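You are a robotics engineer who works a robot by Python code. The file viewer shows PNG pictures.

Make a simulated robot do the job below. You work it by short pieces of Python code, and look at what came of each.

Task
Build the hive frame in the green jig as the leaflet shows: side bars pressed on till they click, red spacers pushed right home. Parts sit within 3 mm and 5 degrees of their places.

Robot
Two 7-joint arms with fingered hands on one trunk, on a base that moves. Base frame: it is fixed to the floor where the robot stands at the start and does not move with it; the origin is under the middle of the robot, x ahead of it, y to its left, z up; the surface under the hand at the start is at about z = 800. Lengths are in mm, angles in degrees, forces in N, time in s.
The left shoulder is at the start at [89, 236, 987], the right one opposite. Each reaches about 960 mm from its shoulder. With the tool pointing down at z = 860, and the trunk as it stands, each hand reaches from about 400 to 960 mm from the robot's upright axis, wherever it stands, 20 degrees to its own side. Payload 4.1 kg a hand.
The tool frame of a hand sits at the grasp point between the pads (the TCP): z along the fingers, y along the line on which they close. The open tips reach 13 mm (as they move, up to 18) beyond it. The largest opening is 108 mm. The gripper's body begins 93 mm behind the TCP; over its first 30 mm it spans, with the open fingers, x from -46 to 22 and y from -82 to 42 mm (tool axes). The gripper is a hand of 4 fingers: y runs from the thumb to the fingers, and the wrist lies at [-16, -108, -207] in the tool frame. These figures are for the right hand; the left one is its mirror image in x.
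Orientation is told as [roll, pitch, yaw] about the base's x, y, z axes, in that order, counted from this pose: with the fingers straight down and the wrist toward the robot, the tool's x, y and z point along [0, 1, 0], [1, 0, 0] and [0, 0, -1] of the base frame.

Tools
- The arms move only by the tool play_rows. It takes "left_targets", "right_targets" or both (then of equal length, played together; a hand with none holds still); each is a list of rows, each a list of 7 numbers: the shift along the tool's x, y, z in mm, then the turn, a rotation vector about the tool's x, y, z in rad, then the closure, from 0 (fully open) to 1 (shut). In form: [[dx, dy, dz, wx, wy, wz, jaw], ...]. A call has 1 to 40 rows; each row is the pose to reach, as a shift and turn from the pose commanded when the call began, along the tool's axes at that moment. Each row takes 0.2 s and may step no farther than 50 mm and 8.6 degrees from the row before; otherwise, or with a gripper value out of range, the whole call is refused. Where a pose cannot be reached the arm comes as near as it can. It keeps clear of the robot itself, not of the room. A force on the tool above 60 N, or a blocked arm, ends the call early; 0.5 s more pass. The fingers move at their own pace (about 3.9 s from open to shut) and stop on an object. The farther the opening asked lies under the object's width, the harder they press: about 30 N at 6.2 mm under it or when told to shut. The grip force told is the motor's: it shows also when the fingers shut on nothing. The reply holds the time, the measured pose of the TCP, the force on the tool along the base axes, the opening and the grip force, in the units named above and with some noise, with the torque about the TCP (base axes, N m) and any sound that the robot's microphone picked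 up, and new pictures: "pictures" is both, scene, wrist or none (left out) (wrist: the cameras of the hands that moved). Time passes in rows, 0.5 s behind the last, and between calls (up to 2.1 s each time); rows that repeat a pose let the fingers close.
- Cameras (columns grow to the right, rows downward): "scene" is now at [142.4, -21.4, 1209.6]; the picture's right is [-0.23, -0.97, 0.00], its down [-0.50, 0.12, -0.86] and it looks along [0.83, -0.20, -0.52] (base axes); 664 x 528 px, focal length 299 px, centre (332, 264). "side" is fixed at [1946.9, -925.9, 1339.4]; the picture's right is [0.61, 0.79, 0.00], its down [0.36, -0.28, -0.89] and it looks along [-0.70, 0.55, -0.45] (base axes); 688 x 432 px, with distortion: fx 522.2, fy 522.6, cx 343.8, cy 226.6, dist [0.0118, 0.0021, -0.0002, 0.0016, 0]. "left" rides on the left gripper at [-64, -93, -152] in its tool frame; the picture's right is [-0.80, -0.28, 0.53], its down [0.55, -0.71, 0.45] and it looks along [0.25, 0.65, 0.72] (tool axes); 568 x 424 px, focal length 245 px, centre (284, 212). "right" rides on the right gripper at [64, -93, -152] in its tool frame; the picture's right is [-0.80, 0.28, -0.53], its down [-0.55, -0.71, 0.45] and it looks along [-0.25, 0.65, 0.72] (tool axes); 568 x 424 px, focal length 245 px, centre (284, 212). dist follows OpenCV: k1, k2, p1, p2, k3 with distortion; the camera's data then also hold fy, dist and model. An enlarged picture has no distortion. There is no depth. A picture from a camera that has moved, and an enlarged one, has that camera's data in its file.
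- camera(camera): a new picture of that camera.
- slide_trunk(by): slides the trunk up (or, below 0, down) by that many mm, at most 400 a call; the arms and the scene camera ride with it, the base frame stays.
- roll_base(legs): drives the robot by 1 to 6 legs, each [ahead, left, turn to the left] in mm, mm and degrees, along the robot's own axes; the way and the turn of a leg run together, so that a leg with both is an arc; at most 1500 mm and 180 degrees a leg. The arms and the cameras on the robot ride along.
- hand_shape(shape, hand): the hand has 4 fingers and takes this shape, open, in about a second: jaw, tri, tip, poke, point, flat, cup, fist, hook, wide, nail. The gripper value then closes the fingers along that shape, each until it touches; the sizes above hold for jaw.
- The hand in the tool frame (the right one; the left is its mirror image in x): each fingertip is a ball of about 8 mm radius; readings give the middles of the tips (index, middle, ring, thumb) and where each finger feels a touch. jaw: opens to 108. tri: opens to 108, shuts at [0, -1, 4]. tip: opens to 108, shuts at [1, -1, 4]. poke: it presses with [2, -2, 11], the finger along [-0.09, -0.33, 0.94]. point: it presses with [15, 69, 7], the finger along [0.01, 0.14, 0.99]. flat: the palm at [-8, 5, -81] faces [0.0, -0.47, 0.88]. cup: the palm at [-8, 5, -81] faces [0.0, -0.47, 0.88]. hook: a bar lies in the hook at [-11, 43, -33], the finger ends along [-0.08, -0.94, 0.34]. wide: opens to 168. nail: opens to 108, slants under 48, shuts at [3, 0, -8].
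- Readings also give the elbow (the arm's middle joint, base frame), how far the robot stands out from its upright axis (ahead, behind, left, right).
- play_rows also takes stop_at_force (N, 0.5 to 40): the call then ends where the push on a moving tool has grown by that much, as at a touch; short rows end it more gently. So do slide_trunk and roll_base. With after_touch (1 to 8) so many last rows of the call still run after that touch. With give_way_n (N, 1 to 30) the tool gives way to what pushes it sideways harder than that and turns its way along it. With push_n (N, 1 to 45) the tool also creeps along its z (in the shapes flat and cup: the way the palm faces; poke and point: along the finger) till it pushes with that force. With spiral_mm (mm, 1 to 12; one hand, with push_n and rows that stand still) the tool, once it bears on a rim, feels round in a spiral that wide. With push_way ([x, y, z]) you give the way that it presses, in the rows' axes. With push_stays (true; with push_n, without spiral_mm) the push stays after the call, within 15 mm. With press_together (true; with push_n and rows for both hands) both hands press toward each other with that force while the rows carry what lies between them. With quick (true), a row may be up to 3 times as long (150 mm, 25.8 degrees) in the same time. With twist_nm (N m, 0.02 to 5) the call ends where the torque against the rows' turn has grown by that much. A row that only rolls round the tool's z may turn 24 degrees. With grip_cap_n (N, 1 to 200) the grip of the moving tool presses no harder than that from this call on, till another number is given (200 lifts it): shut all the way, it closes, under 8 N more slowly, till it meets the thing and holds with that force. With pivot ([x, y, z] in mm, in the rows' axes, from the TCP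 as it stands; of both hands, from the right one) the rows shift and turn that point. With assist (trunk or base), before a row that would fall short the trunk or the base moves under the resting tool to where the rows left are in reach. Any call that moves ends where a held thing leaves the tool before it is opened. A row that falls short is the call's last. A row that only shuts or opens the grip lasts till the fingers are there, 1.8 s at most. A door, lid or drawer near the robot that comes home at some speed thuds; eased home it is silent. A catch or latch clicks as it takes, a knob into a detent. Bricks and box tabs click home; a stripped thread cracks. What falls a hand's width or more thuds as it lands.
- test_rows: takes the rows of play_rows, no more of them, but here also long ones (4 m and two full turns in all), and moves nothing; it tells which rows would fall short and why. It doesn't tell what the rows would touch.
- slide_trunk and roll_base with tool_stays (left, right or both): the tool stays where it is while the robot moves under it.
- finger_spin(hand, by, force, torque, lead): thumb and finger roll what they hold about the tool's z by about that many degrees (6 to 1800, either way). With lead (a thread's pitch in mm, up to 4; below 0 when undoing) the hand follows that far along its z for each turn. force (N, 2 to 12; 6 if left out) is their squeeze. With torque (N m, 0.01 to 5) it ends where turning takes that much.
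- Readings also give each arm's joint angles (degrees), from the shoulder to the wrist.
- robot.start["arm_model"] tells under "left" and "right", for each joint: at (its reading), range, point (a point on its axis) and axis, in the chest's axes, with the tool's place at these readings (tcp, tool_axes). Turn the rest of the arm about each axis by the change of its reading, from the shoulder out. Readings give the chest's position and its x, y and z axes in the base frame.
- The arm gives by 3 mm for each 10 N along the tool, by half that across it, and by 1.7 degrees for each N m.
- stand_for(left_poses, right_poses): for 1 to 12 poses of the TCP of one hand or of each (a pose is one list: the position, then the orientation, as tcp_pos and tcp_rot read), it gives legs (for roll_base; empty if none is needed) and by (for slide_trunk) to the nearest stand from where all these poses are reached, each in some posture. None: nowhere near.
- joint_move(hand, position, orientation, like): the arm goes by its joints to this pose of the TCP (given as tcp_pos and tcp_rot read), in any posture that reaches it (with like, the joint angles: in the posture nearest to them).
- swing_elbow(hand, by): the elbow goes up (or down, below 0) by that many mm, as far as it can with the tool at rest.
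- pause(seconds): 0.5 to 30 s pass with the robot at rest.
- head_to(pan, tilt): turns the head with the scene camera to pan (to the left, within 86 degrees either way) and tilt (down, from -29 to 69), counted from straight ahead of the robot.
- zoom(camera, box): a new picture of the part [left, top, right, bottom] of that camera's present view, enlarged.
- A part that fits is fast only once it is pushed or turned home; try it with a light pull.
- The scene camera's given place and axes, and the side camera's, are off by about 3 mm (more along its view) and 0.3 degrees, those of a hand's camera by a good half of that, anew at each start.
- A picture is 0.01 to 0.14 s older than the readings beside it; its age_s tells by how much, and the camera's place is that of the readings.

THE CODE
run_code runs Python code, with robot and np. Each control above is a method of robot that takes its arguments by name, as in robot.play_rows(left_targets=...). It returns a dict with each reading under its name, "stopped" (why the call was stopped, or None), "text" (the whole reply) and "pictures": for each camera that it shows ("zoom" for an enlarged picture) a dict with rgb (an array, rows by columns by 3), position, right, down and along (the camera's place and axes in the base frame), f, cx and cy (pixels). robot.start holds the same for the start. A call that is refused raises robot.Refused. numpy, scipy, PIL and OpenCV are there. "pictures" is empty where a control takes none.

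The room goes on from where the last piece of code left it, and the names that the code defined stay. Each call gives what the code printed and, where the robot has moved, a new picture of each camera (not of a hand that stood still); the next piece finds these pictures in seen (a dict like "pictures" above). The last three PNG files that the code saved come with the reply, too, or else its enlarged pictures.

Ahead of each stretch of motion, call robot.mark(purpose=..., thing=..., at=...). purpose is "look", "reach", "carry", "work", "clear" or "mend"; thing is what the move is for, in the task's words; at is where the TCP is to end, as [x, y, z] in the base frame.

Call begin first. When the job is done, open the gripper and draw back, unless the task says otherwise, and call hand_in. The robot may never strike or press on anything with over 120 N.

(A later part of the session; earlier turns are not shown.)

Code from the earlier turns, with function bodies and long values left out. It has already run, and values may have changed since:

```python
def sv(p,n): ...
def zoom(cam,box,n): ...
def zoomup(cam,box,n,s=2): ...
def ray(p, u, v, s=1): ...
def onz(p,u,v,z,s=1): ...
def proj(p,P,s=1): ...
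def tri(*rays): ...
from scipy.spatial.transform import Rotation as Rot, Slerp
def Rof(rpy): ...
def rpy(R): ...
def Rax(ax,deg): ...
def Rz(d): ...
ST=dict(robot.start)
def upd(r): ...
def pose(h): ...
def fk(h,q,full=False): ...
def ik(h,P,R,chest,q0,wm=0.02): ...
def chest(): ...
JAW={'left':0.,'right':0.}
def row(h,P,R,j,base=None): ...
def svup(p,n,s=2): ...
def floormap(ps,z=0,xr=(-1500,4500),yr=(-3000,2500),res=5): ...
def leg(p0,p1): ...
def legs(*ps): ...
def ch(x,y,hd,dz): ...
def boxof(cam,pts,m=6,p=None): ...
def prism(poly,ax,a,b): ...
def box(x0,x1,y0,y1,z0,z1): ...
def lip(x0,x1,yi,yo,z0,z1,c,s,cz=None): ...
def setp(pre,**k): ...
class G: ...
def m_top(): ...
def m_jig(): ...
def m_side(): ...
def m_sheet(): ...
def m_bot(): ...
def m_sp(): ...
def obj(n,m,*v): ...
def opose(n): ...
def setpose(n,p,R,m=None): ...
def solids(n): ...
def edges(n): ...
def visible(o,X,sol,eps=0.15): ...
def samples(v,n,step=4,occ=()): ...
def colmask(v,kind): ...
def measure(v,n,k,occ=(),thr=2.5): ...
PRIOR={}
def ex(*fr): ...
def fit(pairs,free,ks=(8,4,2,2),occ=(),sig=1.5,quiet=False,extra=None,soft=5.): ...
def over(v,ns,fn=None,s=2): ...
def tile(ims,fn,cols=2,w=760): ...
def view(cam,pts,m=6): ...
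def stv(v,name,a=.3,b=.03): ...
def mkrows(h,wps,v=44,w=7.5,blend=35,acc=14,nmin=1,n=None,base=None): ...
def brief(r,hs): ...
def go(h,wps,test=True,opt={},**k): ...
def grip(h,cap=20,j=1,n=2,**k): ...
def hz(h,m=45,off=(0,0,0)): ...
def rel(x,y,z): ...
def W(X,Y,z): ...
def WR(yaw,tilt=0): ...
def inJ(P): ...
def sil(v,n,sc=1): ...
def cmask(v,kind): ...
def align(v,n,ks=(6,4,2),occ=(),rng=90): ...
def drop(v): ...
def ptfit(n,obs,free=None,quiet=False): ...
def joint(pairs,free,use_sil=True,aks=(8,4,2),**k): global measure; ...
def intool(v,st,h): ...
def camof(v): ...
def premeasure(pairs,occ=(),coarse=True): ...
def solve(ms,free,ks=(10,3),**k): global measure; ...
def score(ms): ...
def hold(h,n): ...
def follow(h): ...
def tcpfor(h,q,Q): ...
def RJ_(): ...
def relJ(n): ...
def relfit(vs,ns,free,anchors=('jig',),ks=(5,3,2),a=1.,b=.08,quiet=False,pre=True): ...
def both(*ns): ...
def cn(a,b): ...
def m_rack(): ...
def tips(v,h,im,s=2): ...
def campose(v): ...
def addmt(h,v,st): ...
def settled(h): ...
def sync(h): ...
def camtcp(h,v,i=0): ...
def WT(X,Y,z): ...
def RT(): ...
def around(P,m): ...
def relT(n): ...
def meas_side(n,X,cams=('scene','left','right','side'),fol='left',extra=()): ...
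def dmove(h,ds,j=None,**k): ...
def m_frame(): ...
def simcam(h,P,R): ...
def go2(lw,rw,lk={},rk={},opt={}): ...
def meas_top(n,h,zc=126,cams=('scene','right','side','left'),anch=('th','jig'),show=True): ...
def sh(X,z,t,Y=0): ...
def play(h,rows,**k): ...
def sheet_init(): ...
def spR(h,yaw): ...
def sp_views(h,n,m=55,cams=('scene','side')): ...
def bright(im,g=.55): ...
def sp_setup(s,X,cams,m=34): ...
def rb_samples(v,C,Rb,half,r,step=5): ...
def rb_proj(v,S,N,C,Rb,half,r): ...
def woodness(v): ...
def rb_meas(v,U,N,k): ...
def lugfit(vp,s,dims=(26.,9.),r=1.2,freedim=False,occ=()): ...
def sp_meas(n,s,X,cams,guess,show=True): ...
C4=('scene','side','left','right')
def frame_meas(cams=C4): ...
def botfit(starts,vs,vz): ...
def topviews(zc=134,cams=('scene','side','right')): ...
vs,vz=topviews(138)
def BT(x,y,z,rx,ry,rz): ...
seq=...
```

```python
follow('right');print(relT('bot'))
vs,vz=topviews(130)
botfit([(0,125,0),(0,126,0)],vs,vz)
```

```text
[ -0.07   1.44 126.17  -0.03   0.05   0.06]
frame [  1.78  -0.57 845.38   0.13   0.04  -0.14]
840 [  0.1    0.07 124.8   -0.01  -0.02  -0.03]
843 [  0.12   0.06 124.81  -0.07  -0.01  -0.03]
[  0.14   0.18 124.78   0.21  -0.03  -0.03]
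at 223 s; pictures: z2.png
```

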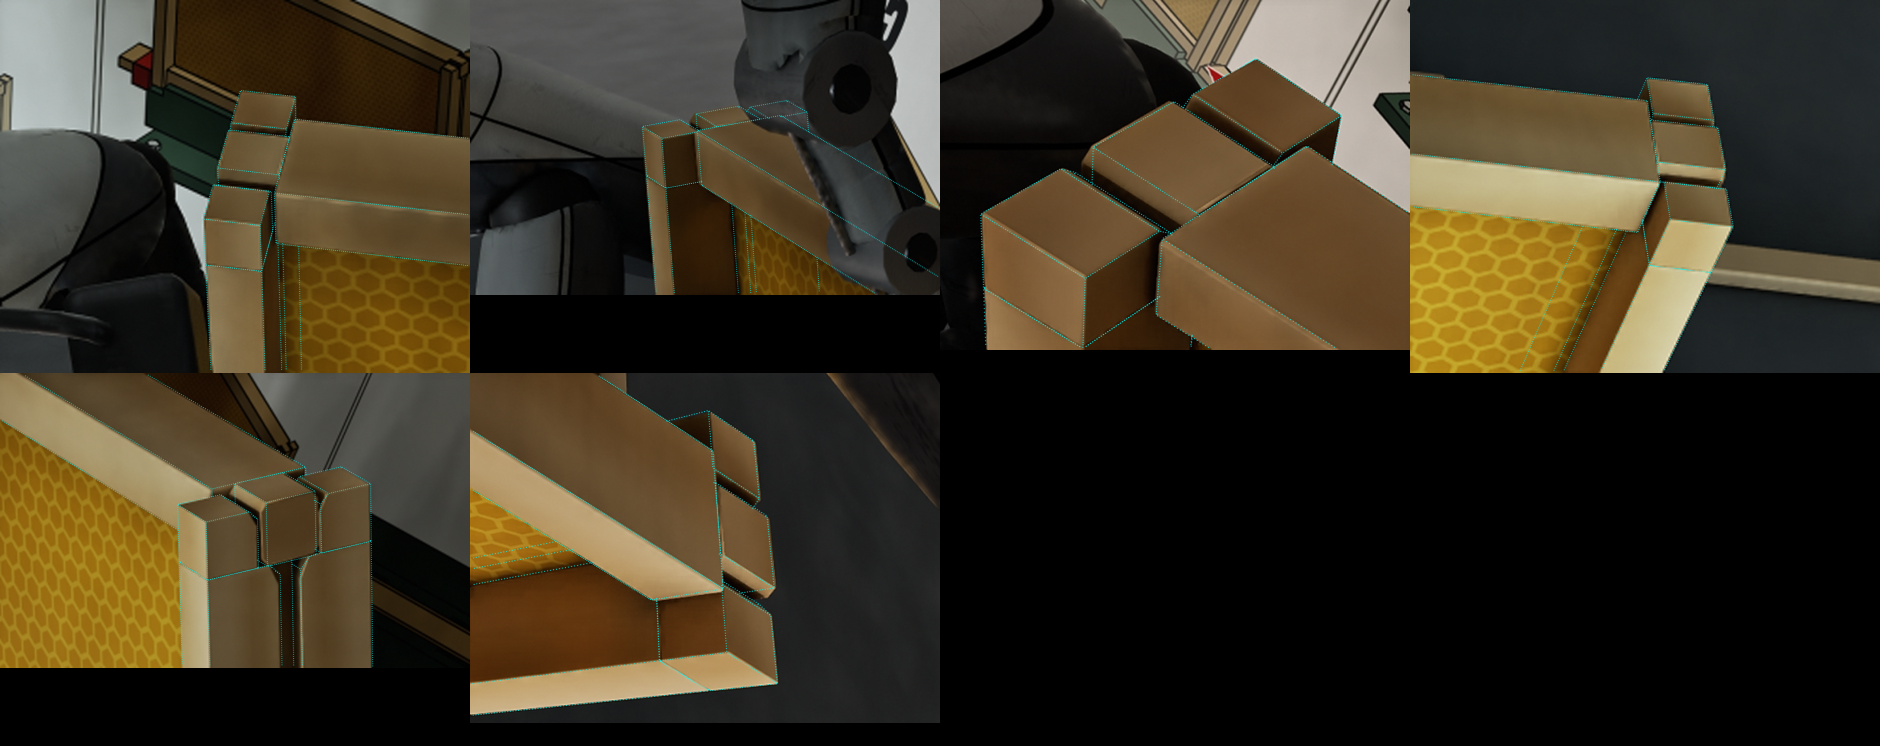

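```python
robot.mark(purpose='work',thing='left red spacer',at=[float(x) for x in pose('left')[0]])
pl,Rl=pose('left');pr_,Rr=pose('right')
L=[row('left',pl+RJ_()@np.array([d,0,0]),Rl,1) for d in (-.7,-1.5,-3,-4.5,-6)]
Rr_=[row('right',pr_+[0,0,d],Rr,1) for d in (-.8,-1.2,-1.2,-1.2,-1.2)]
r=upd(robot.play_rows(left_targets=L,right_targets=Rr_,stop_at_force=7));brief(r,['left','right'])
```

```text
t: 224.3 | left_tcp_pos: [910.8, -374.8, 854.9] | left_tcp_rot: [-17.9, 0.8, 87.5] | left_force: [0.0, 0.3, 0.4] | left_moment: [-0.01, 0.01, -0.02] | left_grip_width: 32.4 | left_grip_force: 15.2 | left_fingertips: [[-0.1, 22.6, 3.9], [9.3, -2.7, -63.6], [27.2, -4.0, -71.4], [1.6, -26.0, 2.4]] | left_touch: [[0.0, 16.7, 3.9], -, -, [1.6, -20.7, 3.0]] | right_tcp_pos: [1065.8, -387.3, 982.0] | right_tcp_rot: [1.1, -4.9, 87.1] | right_force: [-0.8, -0.8, 3.1] | right_moment: [-0.05, 0.02, 0.02] | right_grip_width: 12.7 | right_grip_force: 11.7 | right_fingertips: [[8.4, 13.6, 5.1], [-9.8, 14.1, 3.6], [-26.8, 13.3, -0.4], [-0.8, -17.8, 3.2]] | right_touch: [[8.4, 7.9, 3.3], [-9.2, 7.5, 4.2], [-27.6, 6.7, 0.8], [-0.2, -13.0, 4.4]] | stopped: None
at 224 s; pictures: scene, left, side
```

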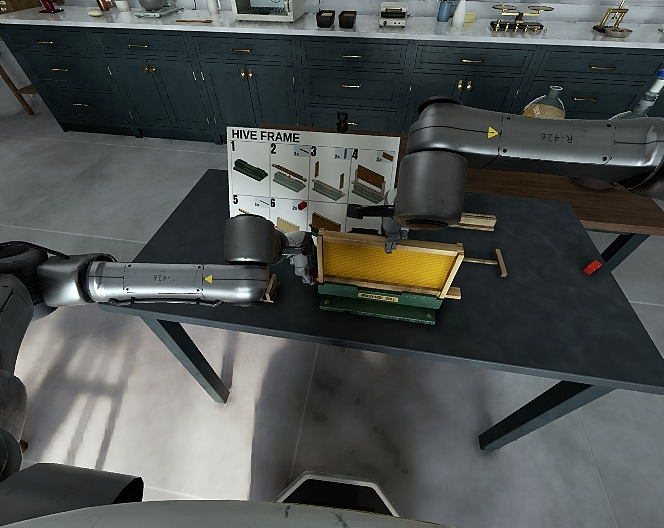

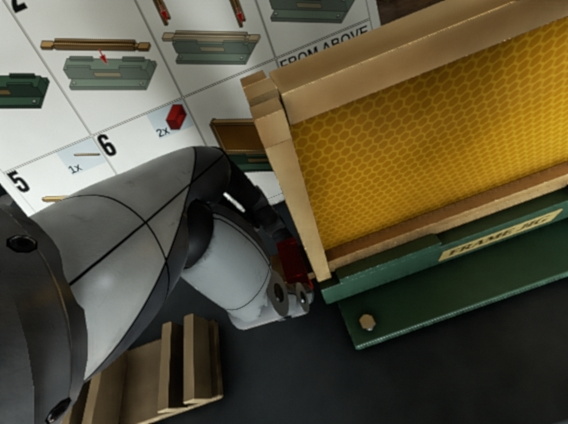

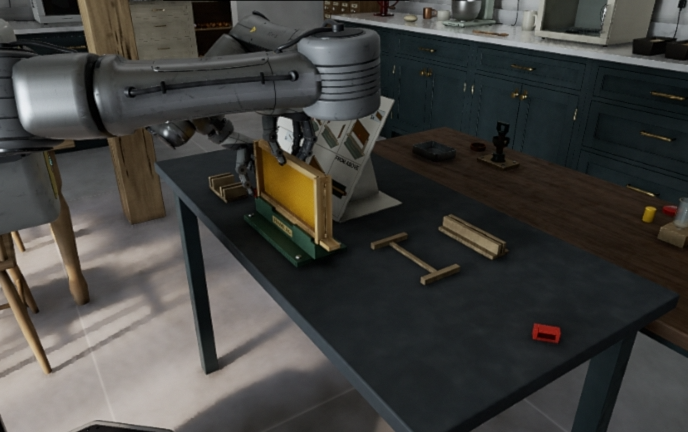

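```python
vf=frame_meas(('scene','side','right'))
follow('left');print(relT('p1'))
vs,vp=sp_meas('p1',-1,150,C4,(WT(min(relT('p1')[0],-148.2),0,3.85),RT()@Rz(180)))
```

```text
frame [  1.8   -0.47 845.29   0.15   0.07  -0.12] bot [  0.35  -0.07 124.91  -0.2    0.01  -0.05]
[-152.69    1.78    3.37   -0.07   -0.88  179.65]
scene/p1:142:0.71 side/p1:57:0.73 left/p1:363:0.68 right/p1:160:1.22
p1.x=911.62(0.02), p1.y=-376.33(0.04), p1.z=848.87(0.06), p1.rx=0.16(0.11), p1.ry=-0.98(0.14), p1.rz=175.00(0.06)
spacer [-153.32    0.23    3.58    0.16   -0.98 -179.93]
at 224 s; pictures: z1.png
```

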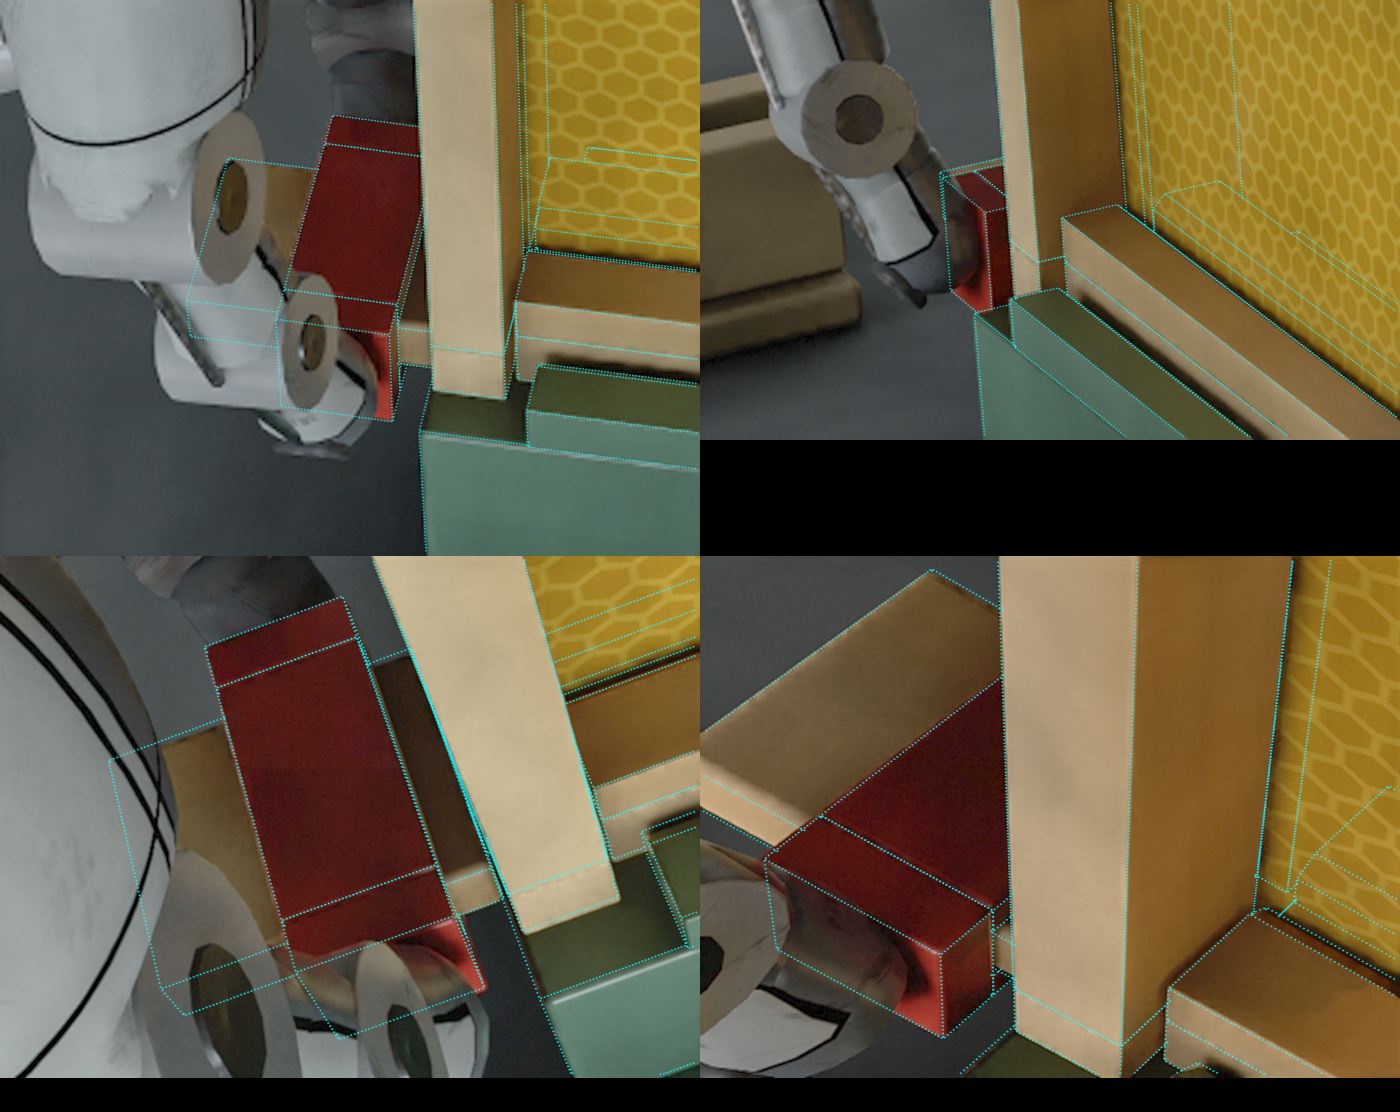

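```python
hold('left','p1')
yaw2=relJ('p2')[5];Rg2=spR('right',yaw2-2.5)
cen2=np.array([-1.,-1.8,3.8])
Pg2=opose('p2')[0]+[0,0,3]-Rg2@cen2
Ri2=spR('right',-2.5)
t=robot.test_rows(right_targets=[row('right',W(100,10,1050),spR('right',-10),.5),row('right',Pg2+[0,0,80],Rg2,.5),row('right',Pg2,Rg2,.5),row('right',Pg2+[0,0,60],Rg2,.5),row('right',WT(192,0,10),Ri2,.5),row('right',WT(148,0,10),Ri2,.5)])
print(t['text'])
pl,Rl=pose('left');p,R=pose('right')
Pc=W(90,10,1045);Rc=Slerp([0,1],Rot.from_matrix([R,Rg2]))(.2).as_matrix()
robot.mark(purpose='clear',thing='bottom bar',at=[float(x) for x in Pc])
JAW['right']=.62
rr=[[0,0,0,0,0,0,.72]]+mkrows('right',[(p+[0,0,38],R,.55),(Pc,Rc,.3)],blend=25)
n=len(rr);dl=-148.5-relJ('p1')[0];print(dl,n)
L=[row('left',pl+RJ_()@np.array([dl*min(1,max(0,(i-1)/3)),0,0]),Rl,1) for i in range(n)]
L[0]=[0,0,0,0,0,0,1]
r=upd(robot.play_rows(left_targets=L,right_targets=rr));JAW['right']=.3;brief(r,['left','right'])
```

```text
every row is in reach
right fingertips at the last pose, as now bent (base frame): [[1203.0, -389.0, 851.0], [1220.0, -390.0, 846.0], [1238.0, -393.0, 845.0], [1208.0, -421.0, 850.0]]
3.018574228014586 7
t: 228.0 | left_tcp_pos: [913.2, -377.1, 856.2] | left_tcp_rot: [-17.9, 0.8, 87.5] | left_force: [-0.2, 0.2, 0.3] | left_moment: [0.0, 0.01, 0.0] | left_grip_width: 32.4 | left_grip_force: 14.7 | left_fingertips: [[-0.1, 22.6, 3.9], [9.3, -2.7, -63.6], [27.2, -4.0, -71.4], [1.6, -26.0, 2.4]] | left_touch: [[0.4, 16.4, 4.6], -, -, [1.5, -20.7, 2.4]] | right_tcp_pos: [1151.4, -385.8, 1044.4] | right_tcp_rot: [4.6, -5.4, 76.3] | right_force: [0.8, -0.1, -0.1] | right_moment: [0.03, 0.0, -0.01] | right_grip_width: 78.6 | right_grip_force: 0.0 | right_fingertips: [[10.0, 45.1, 4.8], [-9.5, 46.4, 5.2], [-28.1, 46.4, 0.8], [-4.9, -45.9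, 2.3]] | stopped: None
at 228 s; pictures: scene, right, side
```

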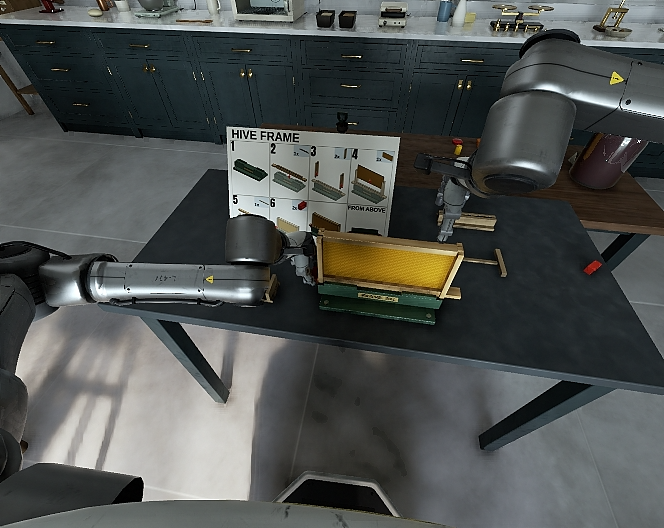

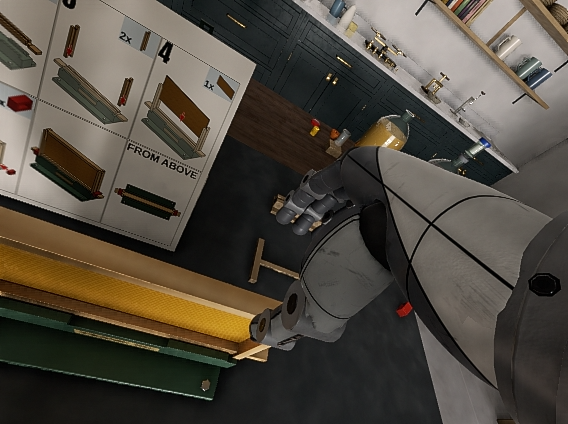

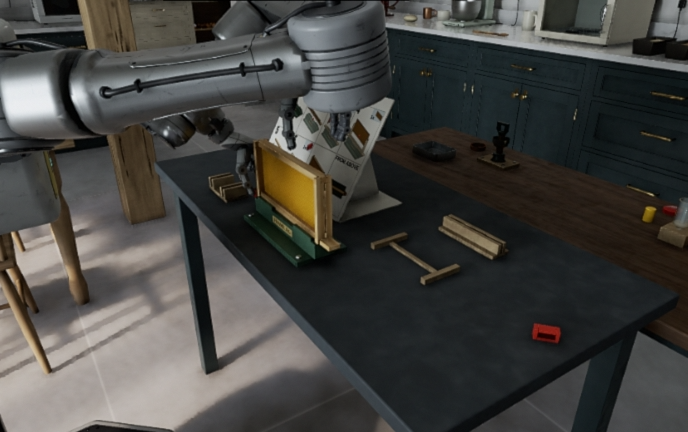

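```python
vp=[view(c,around(opose('p2')[0],32),m=0) for c in ('scene','side','right')]
PRIOR.pop('p2.z',None);print(relJ('p2'))
fit([(v,'p2') for v in vp[:2]],ex('p2:x,y,z,rz'),ks=(10,6,3,2));print(relJ('p2'))
tile([over(v,('p2',)) for v in vp],'z1.png',w=600,cols=3)
v=robot.zoom(camera='scene',box=[222,120,405,262])['pictures']['zoom']
v2=robot.zoom(camera='right',box=[0,0,260,255])['pictures']['zoom']
tile([v['rgb'],v2['rgb']],'z2.png',w=900)
```

```text
[537.81 170.65 809.8    0.     0.   -48.5 ]
scene/p2:431:0.71 side/p2:644:0.34
p2.x=1613.05(0.01), p2.y=-265.73(0.02), p2.z=809.84(0.02), p2.rz=-53.39(0.06)
[537.78 170.68 809.84   0.     0.   -48.45]
at 228 s; pictures: z1.png, z2.png
```

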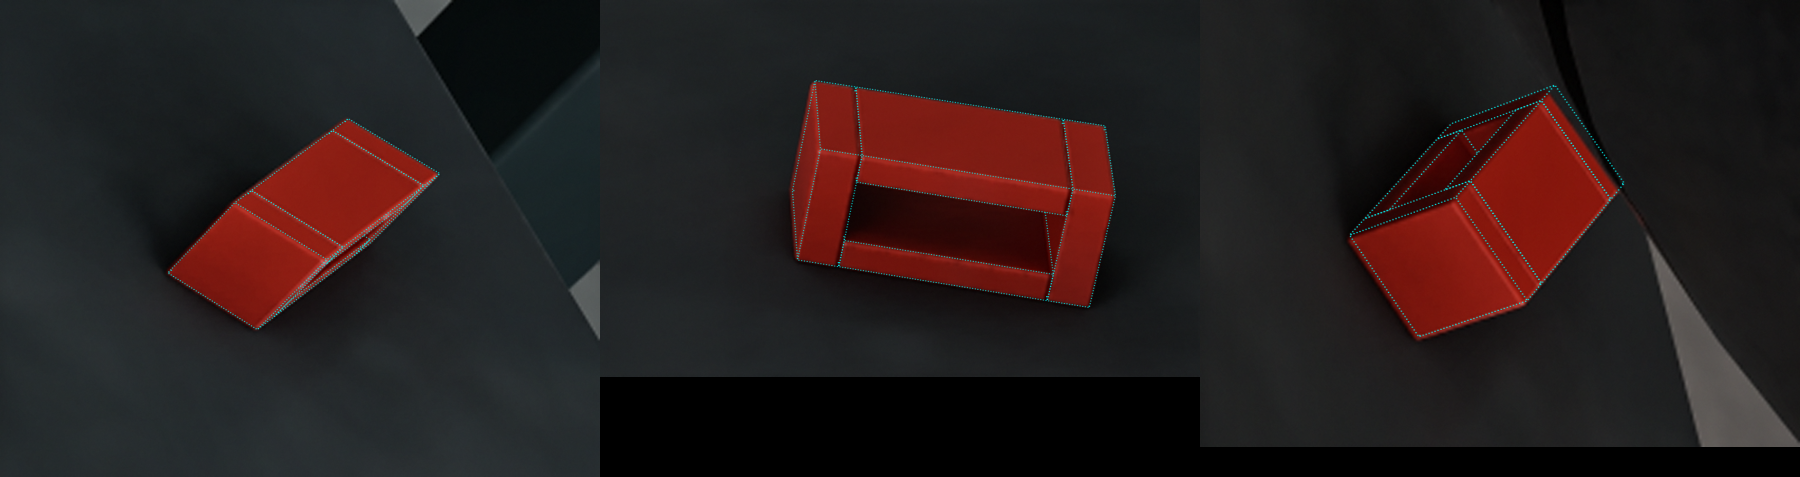

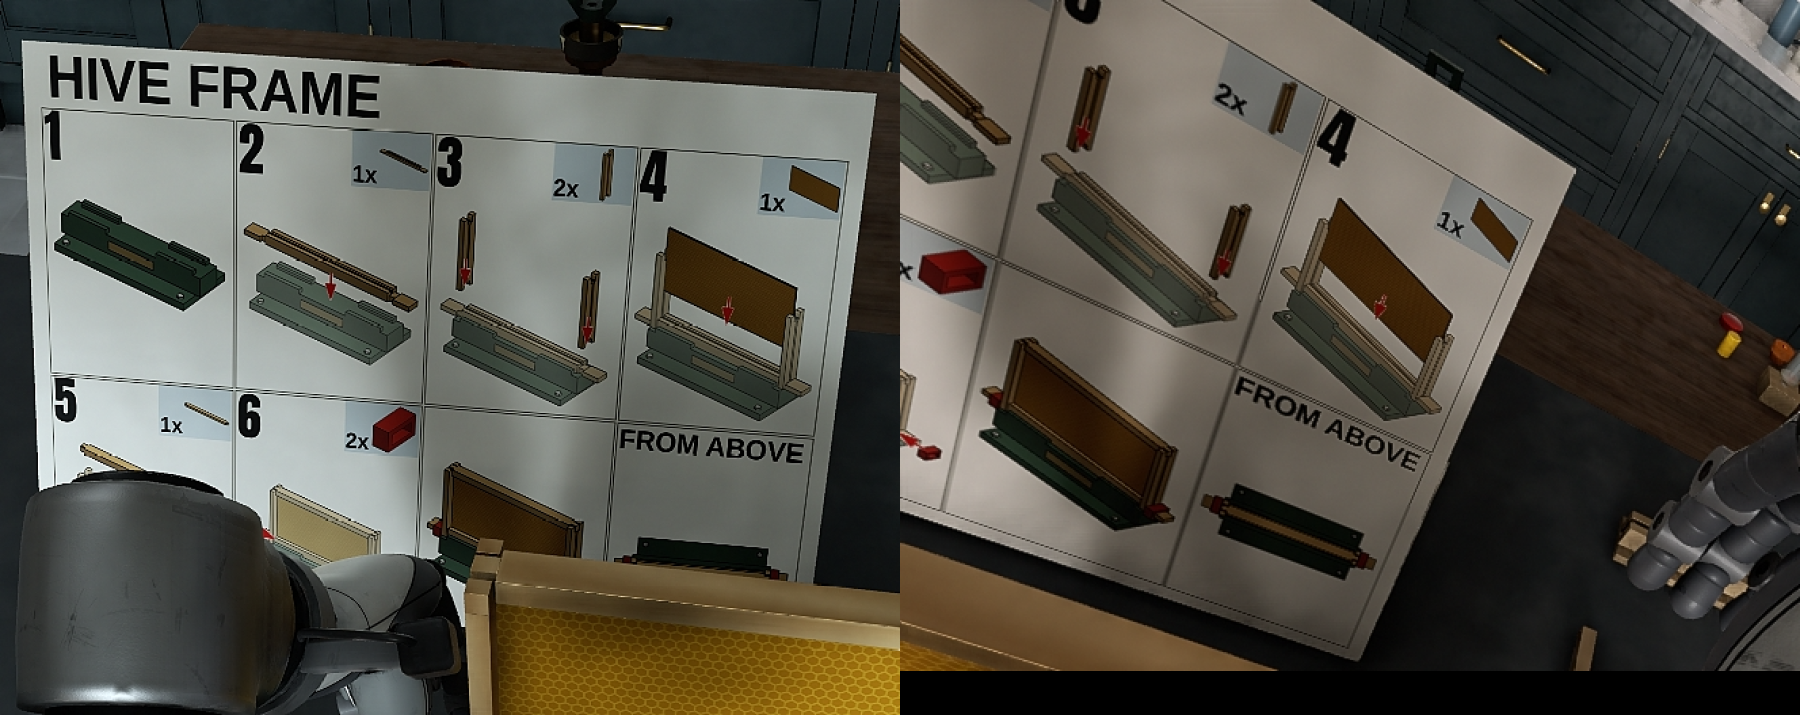

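```python
robot.mark(purpose='reach',thing='right red spacer',at=[float(x) for x in Pg2])
r=upd(robot.hand_shape(shape='tip',hand='right'));JAW['right']=0
p,R=pose('right');sl=Slerp([0,1],Rot.from_matrix([R,Rg2]))
r=go('right',[(W(270,72,1015),sl(.45).as_matrix(),.25),(Pg2+[0,0,65],Rg2,.5),(Pg2+[0,0,22],Rg2,.5)],blend=40)
print(ST['right_joint angles'],ST['left_force'],inJ(pose('left')[0]))
```

```text
t: 233.3 | right_tcp_pos: [1615.0, -264.7, 837.1] | right_tcp_rot: [17.1, 0.2, 34.1] | right_force: [-0.1, -0.2, -0.5] | right_moment: [-0.03, -0.02, 0.0] | right_grip_width: 54.2 | right_grip_force: 0.1 | right_fingertips: [[-0.1, 35.4, 3.6], [-9.9, -4.3, -50.4], [-27.4, -6.7, -59.4], [-2.7, -35.5, 3.2]] | stopped: None
   tcp in jig [539.64 171.87 837.1 ]
   reading minus asked (jig axes) [ 0.33  0.2  -1.62]
[51.3, 77.0, -65.1, 66.6, -116.5, 42.2, -103.1] [-0.2, 0.3, 0.0] [-149.42    1.11  855.6 ]
at 233 s; pictures: scene, right, side
```

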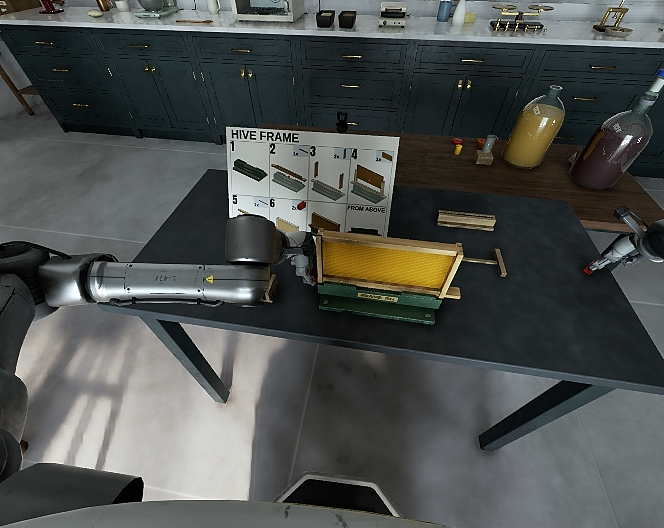

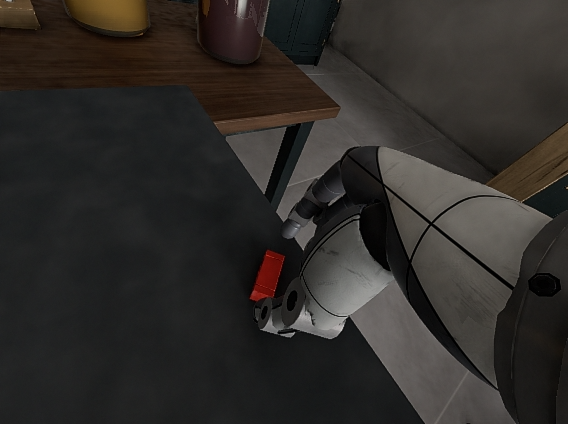

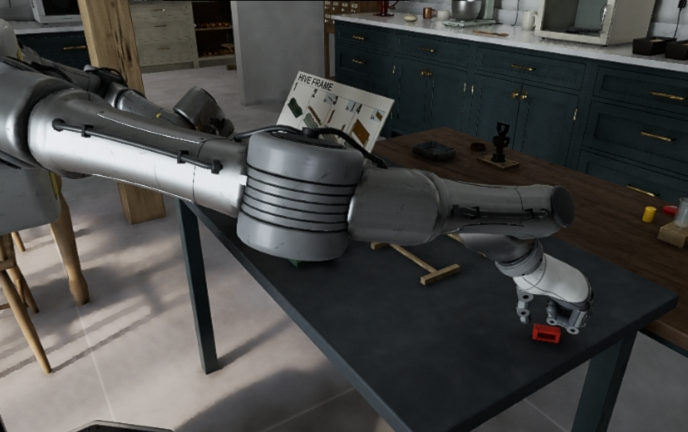

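```python
vp=sp_views('right','p2',55)
tile([tips(v,'right',over(v,('p2',))) for v in vp],'z1.png',w=640,cols=3)
p,R=pose('right');q,Q=opose('p2')
for t in ST['right_fingertips']: print(t,'in spacer frame',Q.T@(p+R@np.array(t)-q))
```

```text
[-0.1, 35.4, 3.6] in spacer frame [ 0.93 37.58 23.66]
[-9.9, -4.3, -50.4] in spacer frame [24.42 -3.02 72.53]
[-27.4, -6.7, -59.4] in spacer frame [43.67 -6.25 76.  ]
[-2.7, -35.5, 3.2] in spacer frame [  0.42 -33.37  23.53]
at 233 s; pictures: z1.png
```

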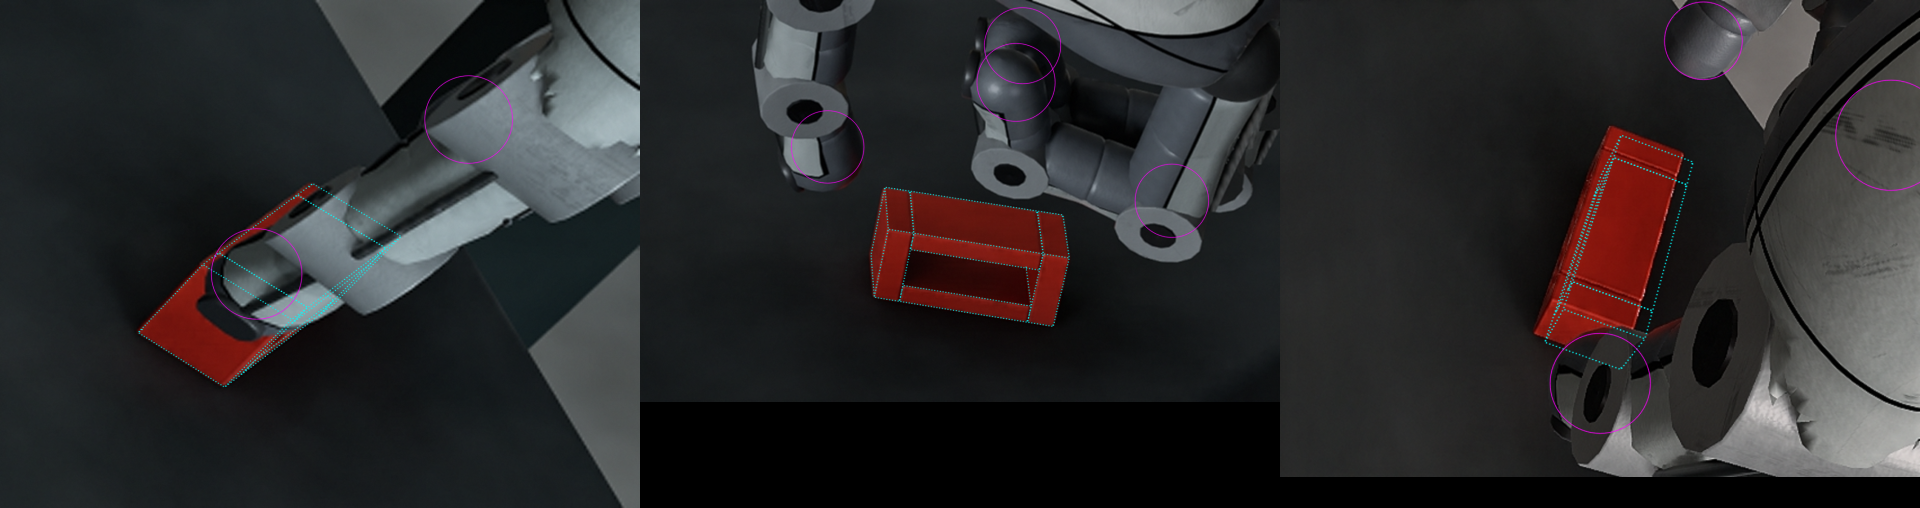

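```python
p,R=pose('right');q,Q=opose('p2')
r=go('right',[(p+Q@np.array([-1.9,.6,-20.5]),Rz(.8)@R,.54)],n=4,opt=dict(stop_at_force=3))
p,R=pose('right')
for t in ST['right_fingertips'][::3]: print(t,'in spacer frame',Q.T@(p+R@np.array(t)-q))
```

```text
t: 234.8 | right_tcp_pos: [1612.4, -262.1, 817.2] | right_tcp_rot: [16.8, -0.2, 35.2] | right_force: [0.2, 1.0, -0.1] | right_moment: [-0.02, 0.01, 0.02] | right_grip_width: 51.0 | right_grip_force: 0.0 | right_fingertips: [[-0.2, 32.9, 4.2], [-10.1, -3.5, -49.5], [-26.7, -6.6, -59.6], [-3.0, -32.7, 3.0]] | stopped: None
   tcp in jig [536.82 174.24 817.2 ]
   reading minus asked (jig axes) [-2.    0.55  0.6 ]
[-0.2, 32.9, 4.2] in spacer frame [-3.51 34.57  3.39]
[-3.0, -32.7, 3.0] in spacer frame [ -2.1  -31.08   3.51]
at 235 s; pictures: scene, right, side
```

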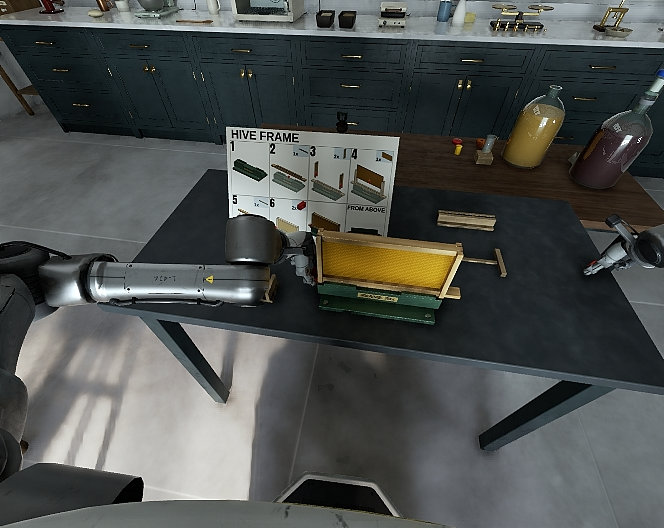

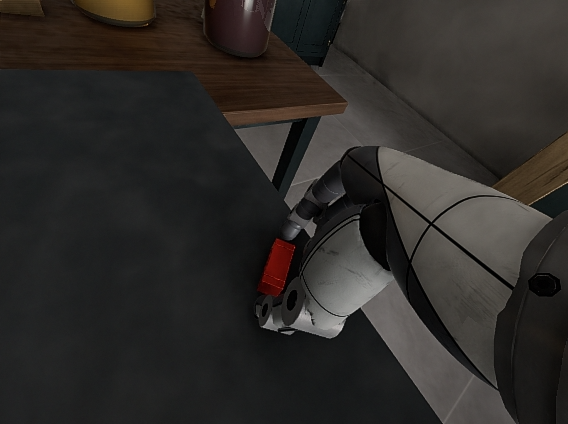

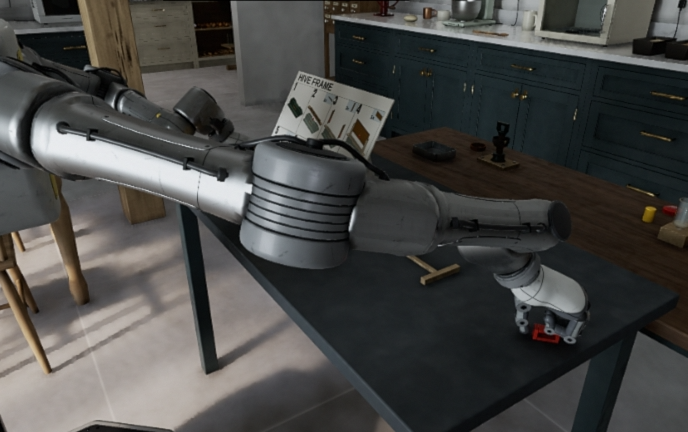

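```python
vp=sp_views('right','p2',48)
tile([bright(tips(v,'right',over(v,('p2',))),.75) for v in vp],'z1.png',w=640,cols=3)
```

```text
at 235 s; pictures: z1.png
```

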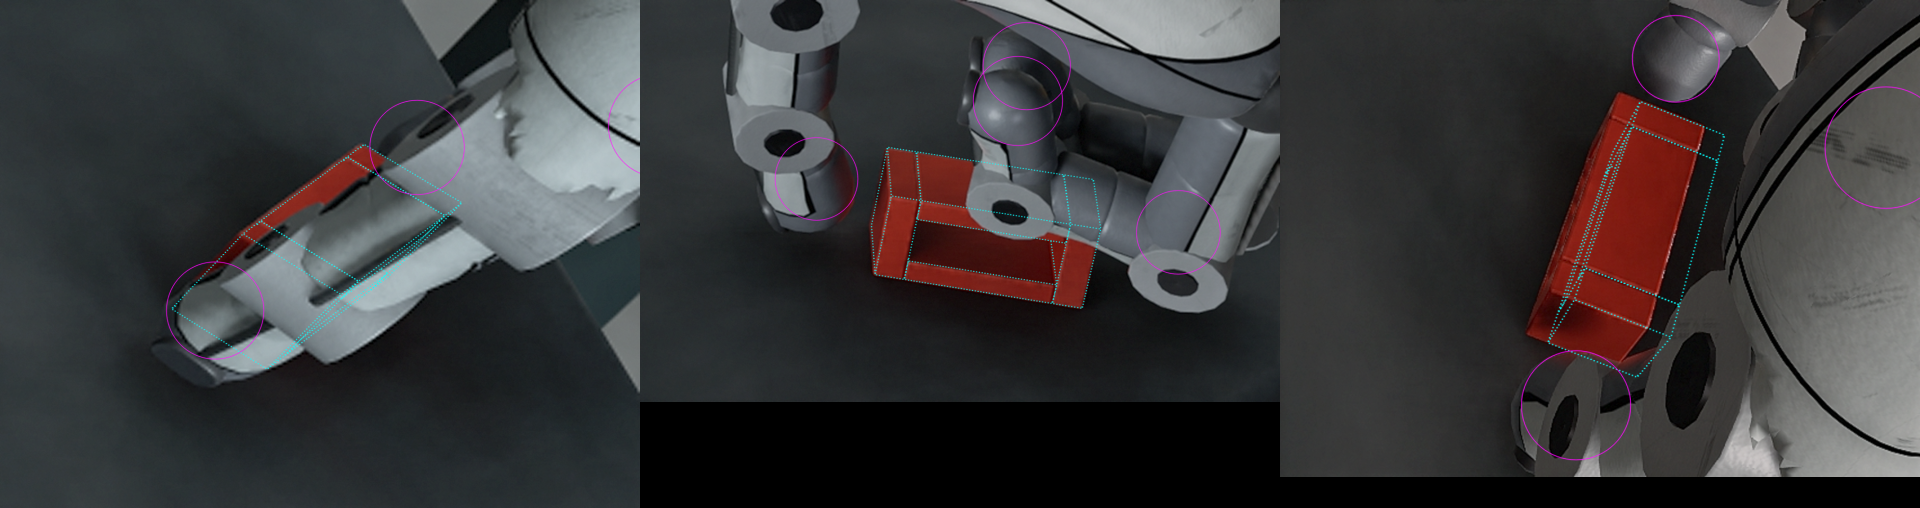

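```python
r=play('right',[[0,.8,0,0,0,0,1]]*3,grip_cap_n=15)
```

```text
t: 236.9 | right_tcp_pos: [1614.4, -262.0, 817.8] | right_tcp_rot: [16.7, -0.1, 35.1] | right_force: [0.6, 0.4, -0.3] | right_mean force: [-0.02, 0.01, 0.15] | right_moment: [0.01, 0.02, -0.01] | right_grip_width: 33.2 | right_grip_force: 14.9 | right_fingertips: [[-0.1, 23.5, 3.4], [-9.2, -3.6, -60.2], [-26.9, -5.8, -69.3], [-1.8, -25.6, 2.4]] | right_touch: [[-0.1, 18.9, 4.1], -, -, [-1.0, -18.7, 2.9]] | stopped: None
   tcp in jig [538.81 174.51 817.8 ]
   reading minus asked (jig axes) [ 1.37 -0.24  0.6 ]
at 237 s; pictures: scene, right, side
```

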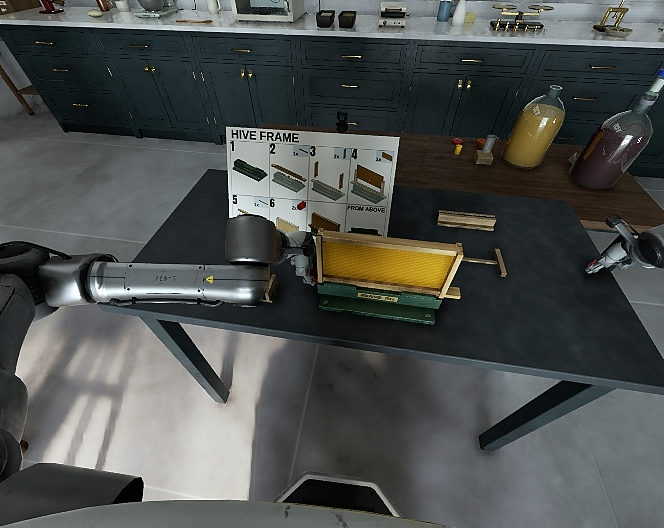

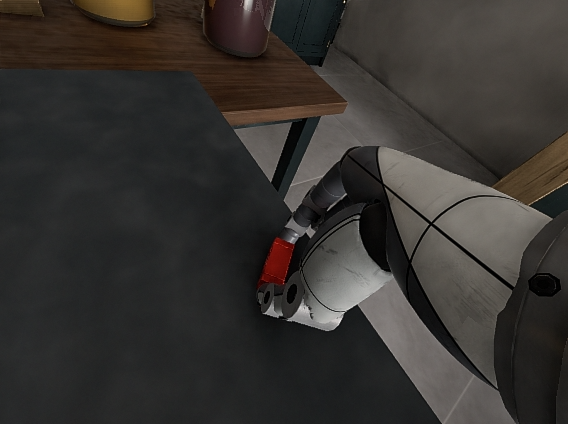

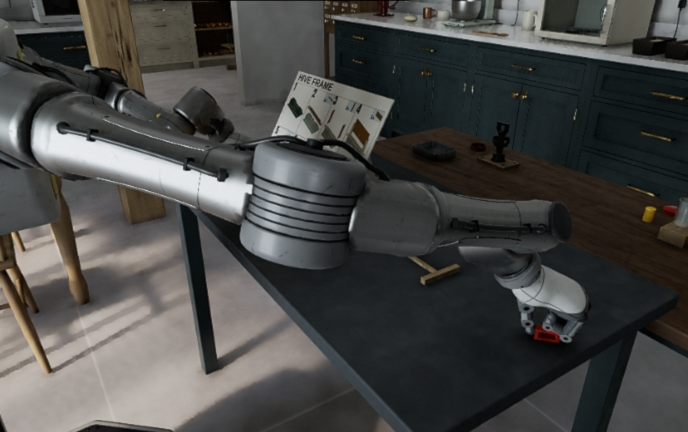

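```python
vp=sp_views('right','p2',42)
fit([(v,'p2') for v in vp[:2]],ex('p2:x,y,rz'),ks=(10,6,3,2))
print(relJ('p2'))
tile([bright(tips(v,'right',over(v,('p2',))),.75) for v in vp],'z1.png',w=640,cols=3)
```

```text
scene/p2:130:1.36 side/p2:386:0.41
p2.x=1613.69(0.03), p2.y=-264.78(0.03), p2.rz=-53.62(0.13)
[538.34 171.68 809.84   0.     0.   -48.68]
at 237 s; pictures: z1.png
```

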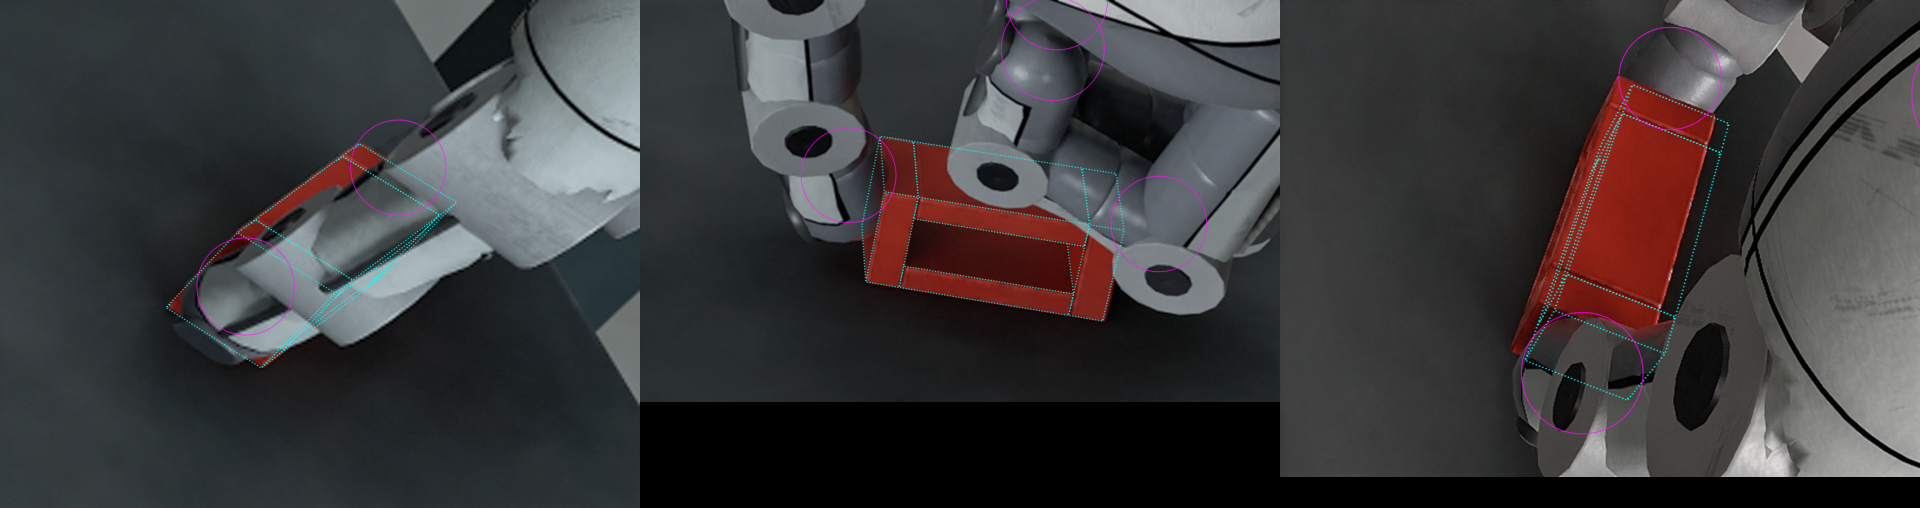

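```python
hold('right','p2')
QR=RT()
robot.mark(purpose='carry',thing='right red spacer',at=[float(x) for x in tcpfor('right',WT(148.2,0,3.9),QR)[0]])
P1,R1=tcpfor('right',WT(191.5,0,3.9),QR)
p,R=pose('right');sl=Slerp([0,1],Rot.from_matrix([R,R1]))
wps=[(p+RJ_()@np.array([-12,-7,48]),R,1),(P1+RJ_()@np.array([55,0,8]),R1,1),(P1,R1,1)]
r=go('right',wps,blend=30)
print(ST['right_joint angles'],ST['left_force'])
```

```text
t: 240.8 | right_tcp_pos: [1255.4, -406.2, 856.1] | right_tcp_rot: [16.7, -0.1, 83.7] | right_force: [-0.2, 0.3, -0.4] | right_moment: [-0.01, -0.03, -0.01] | right_grip_width: 33.7 | right_grip_force: 15.1 | right_fingertips: [[-0.1, 23.5, 3.4], [-9.7, -3.1, -62.6], [-26.7, -5.5, -70.2], [-1.8, -25.6, 2.4]] | right_touch: [[-0.3, 18.7, 4.0], -, -, [-1.0, -18.4, 2.9]] | stopped: None
   tcp in jig [193.56  -0.07 856.1 ]
   reading minus asked (jig axes) [ 2.07 -1.42 -1.05]
[53.0, 77.4, -65.5, 119.2, -131.6, 48.1, -100.1] [0.5, -0.4, 0.0]
at 241 s; pictures: scene, right, side
```

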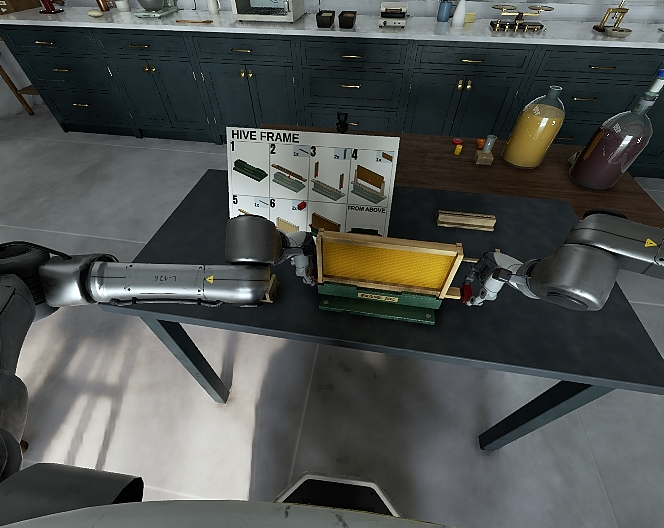

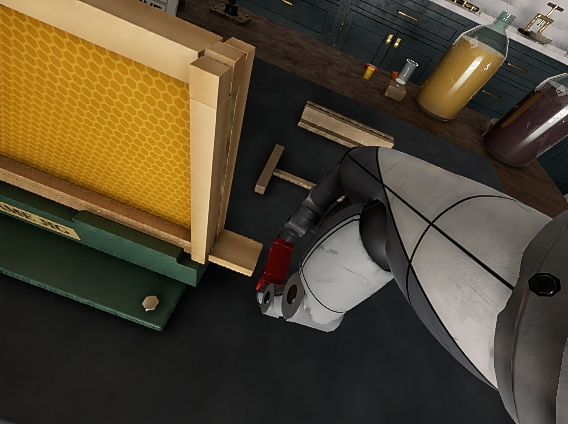

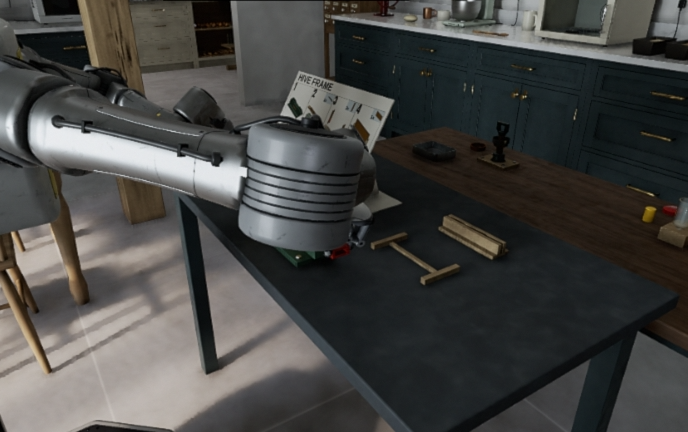

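```python
C3=('scene','side','right')
vf=frame_meas(('scene','side'))
follow('right');print(relT('p2'))
vs,vp,st=sp_setup(1,174,C3)
tile([bright(over(v,('p2','th','jig'))) for v in vp if v],'z1.png',w=700,cols=3)
tile([over(v,('bot','th','jig')) for v in vf],'z2.png',w=700)
```

```text
frame [  1.65  -0.77 845.62   0.12   0.01  -0.05] bot [  0.2    0.39 124.51  -0.68  -0.21  -0.19]
[193.72  -1.37   2.52  -0.     0.    -0.03]
at 241 s; pictures: z2.png
```

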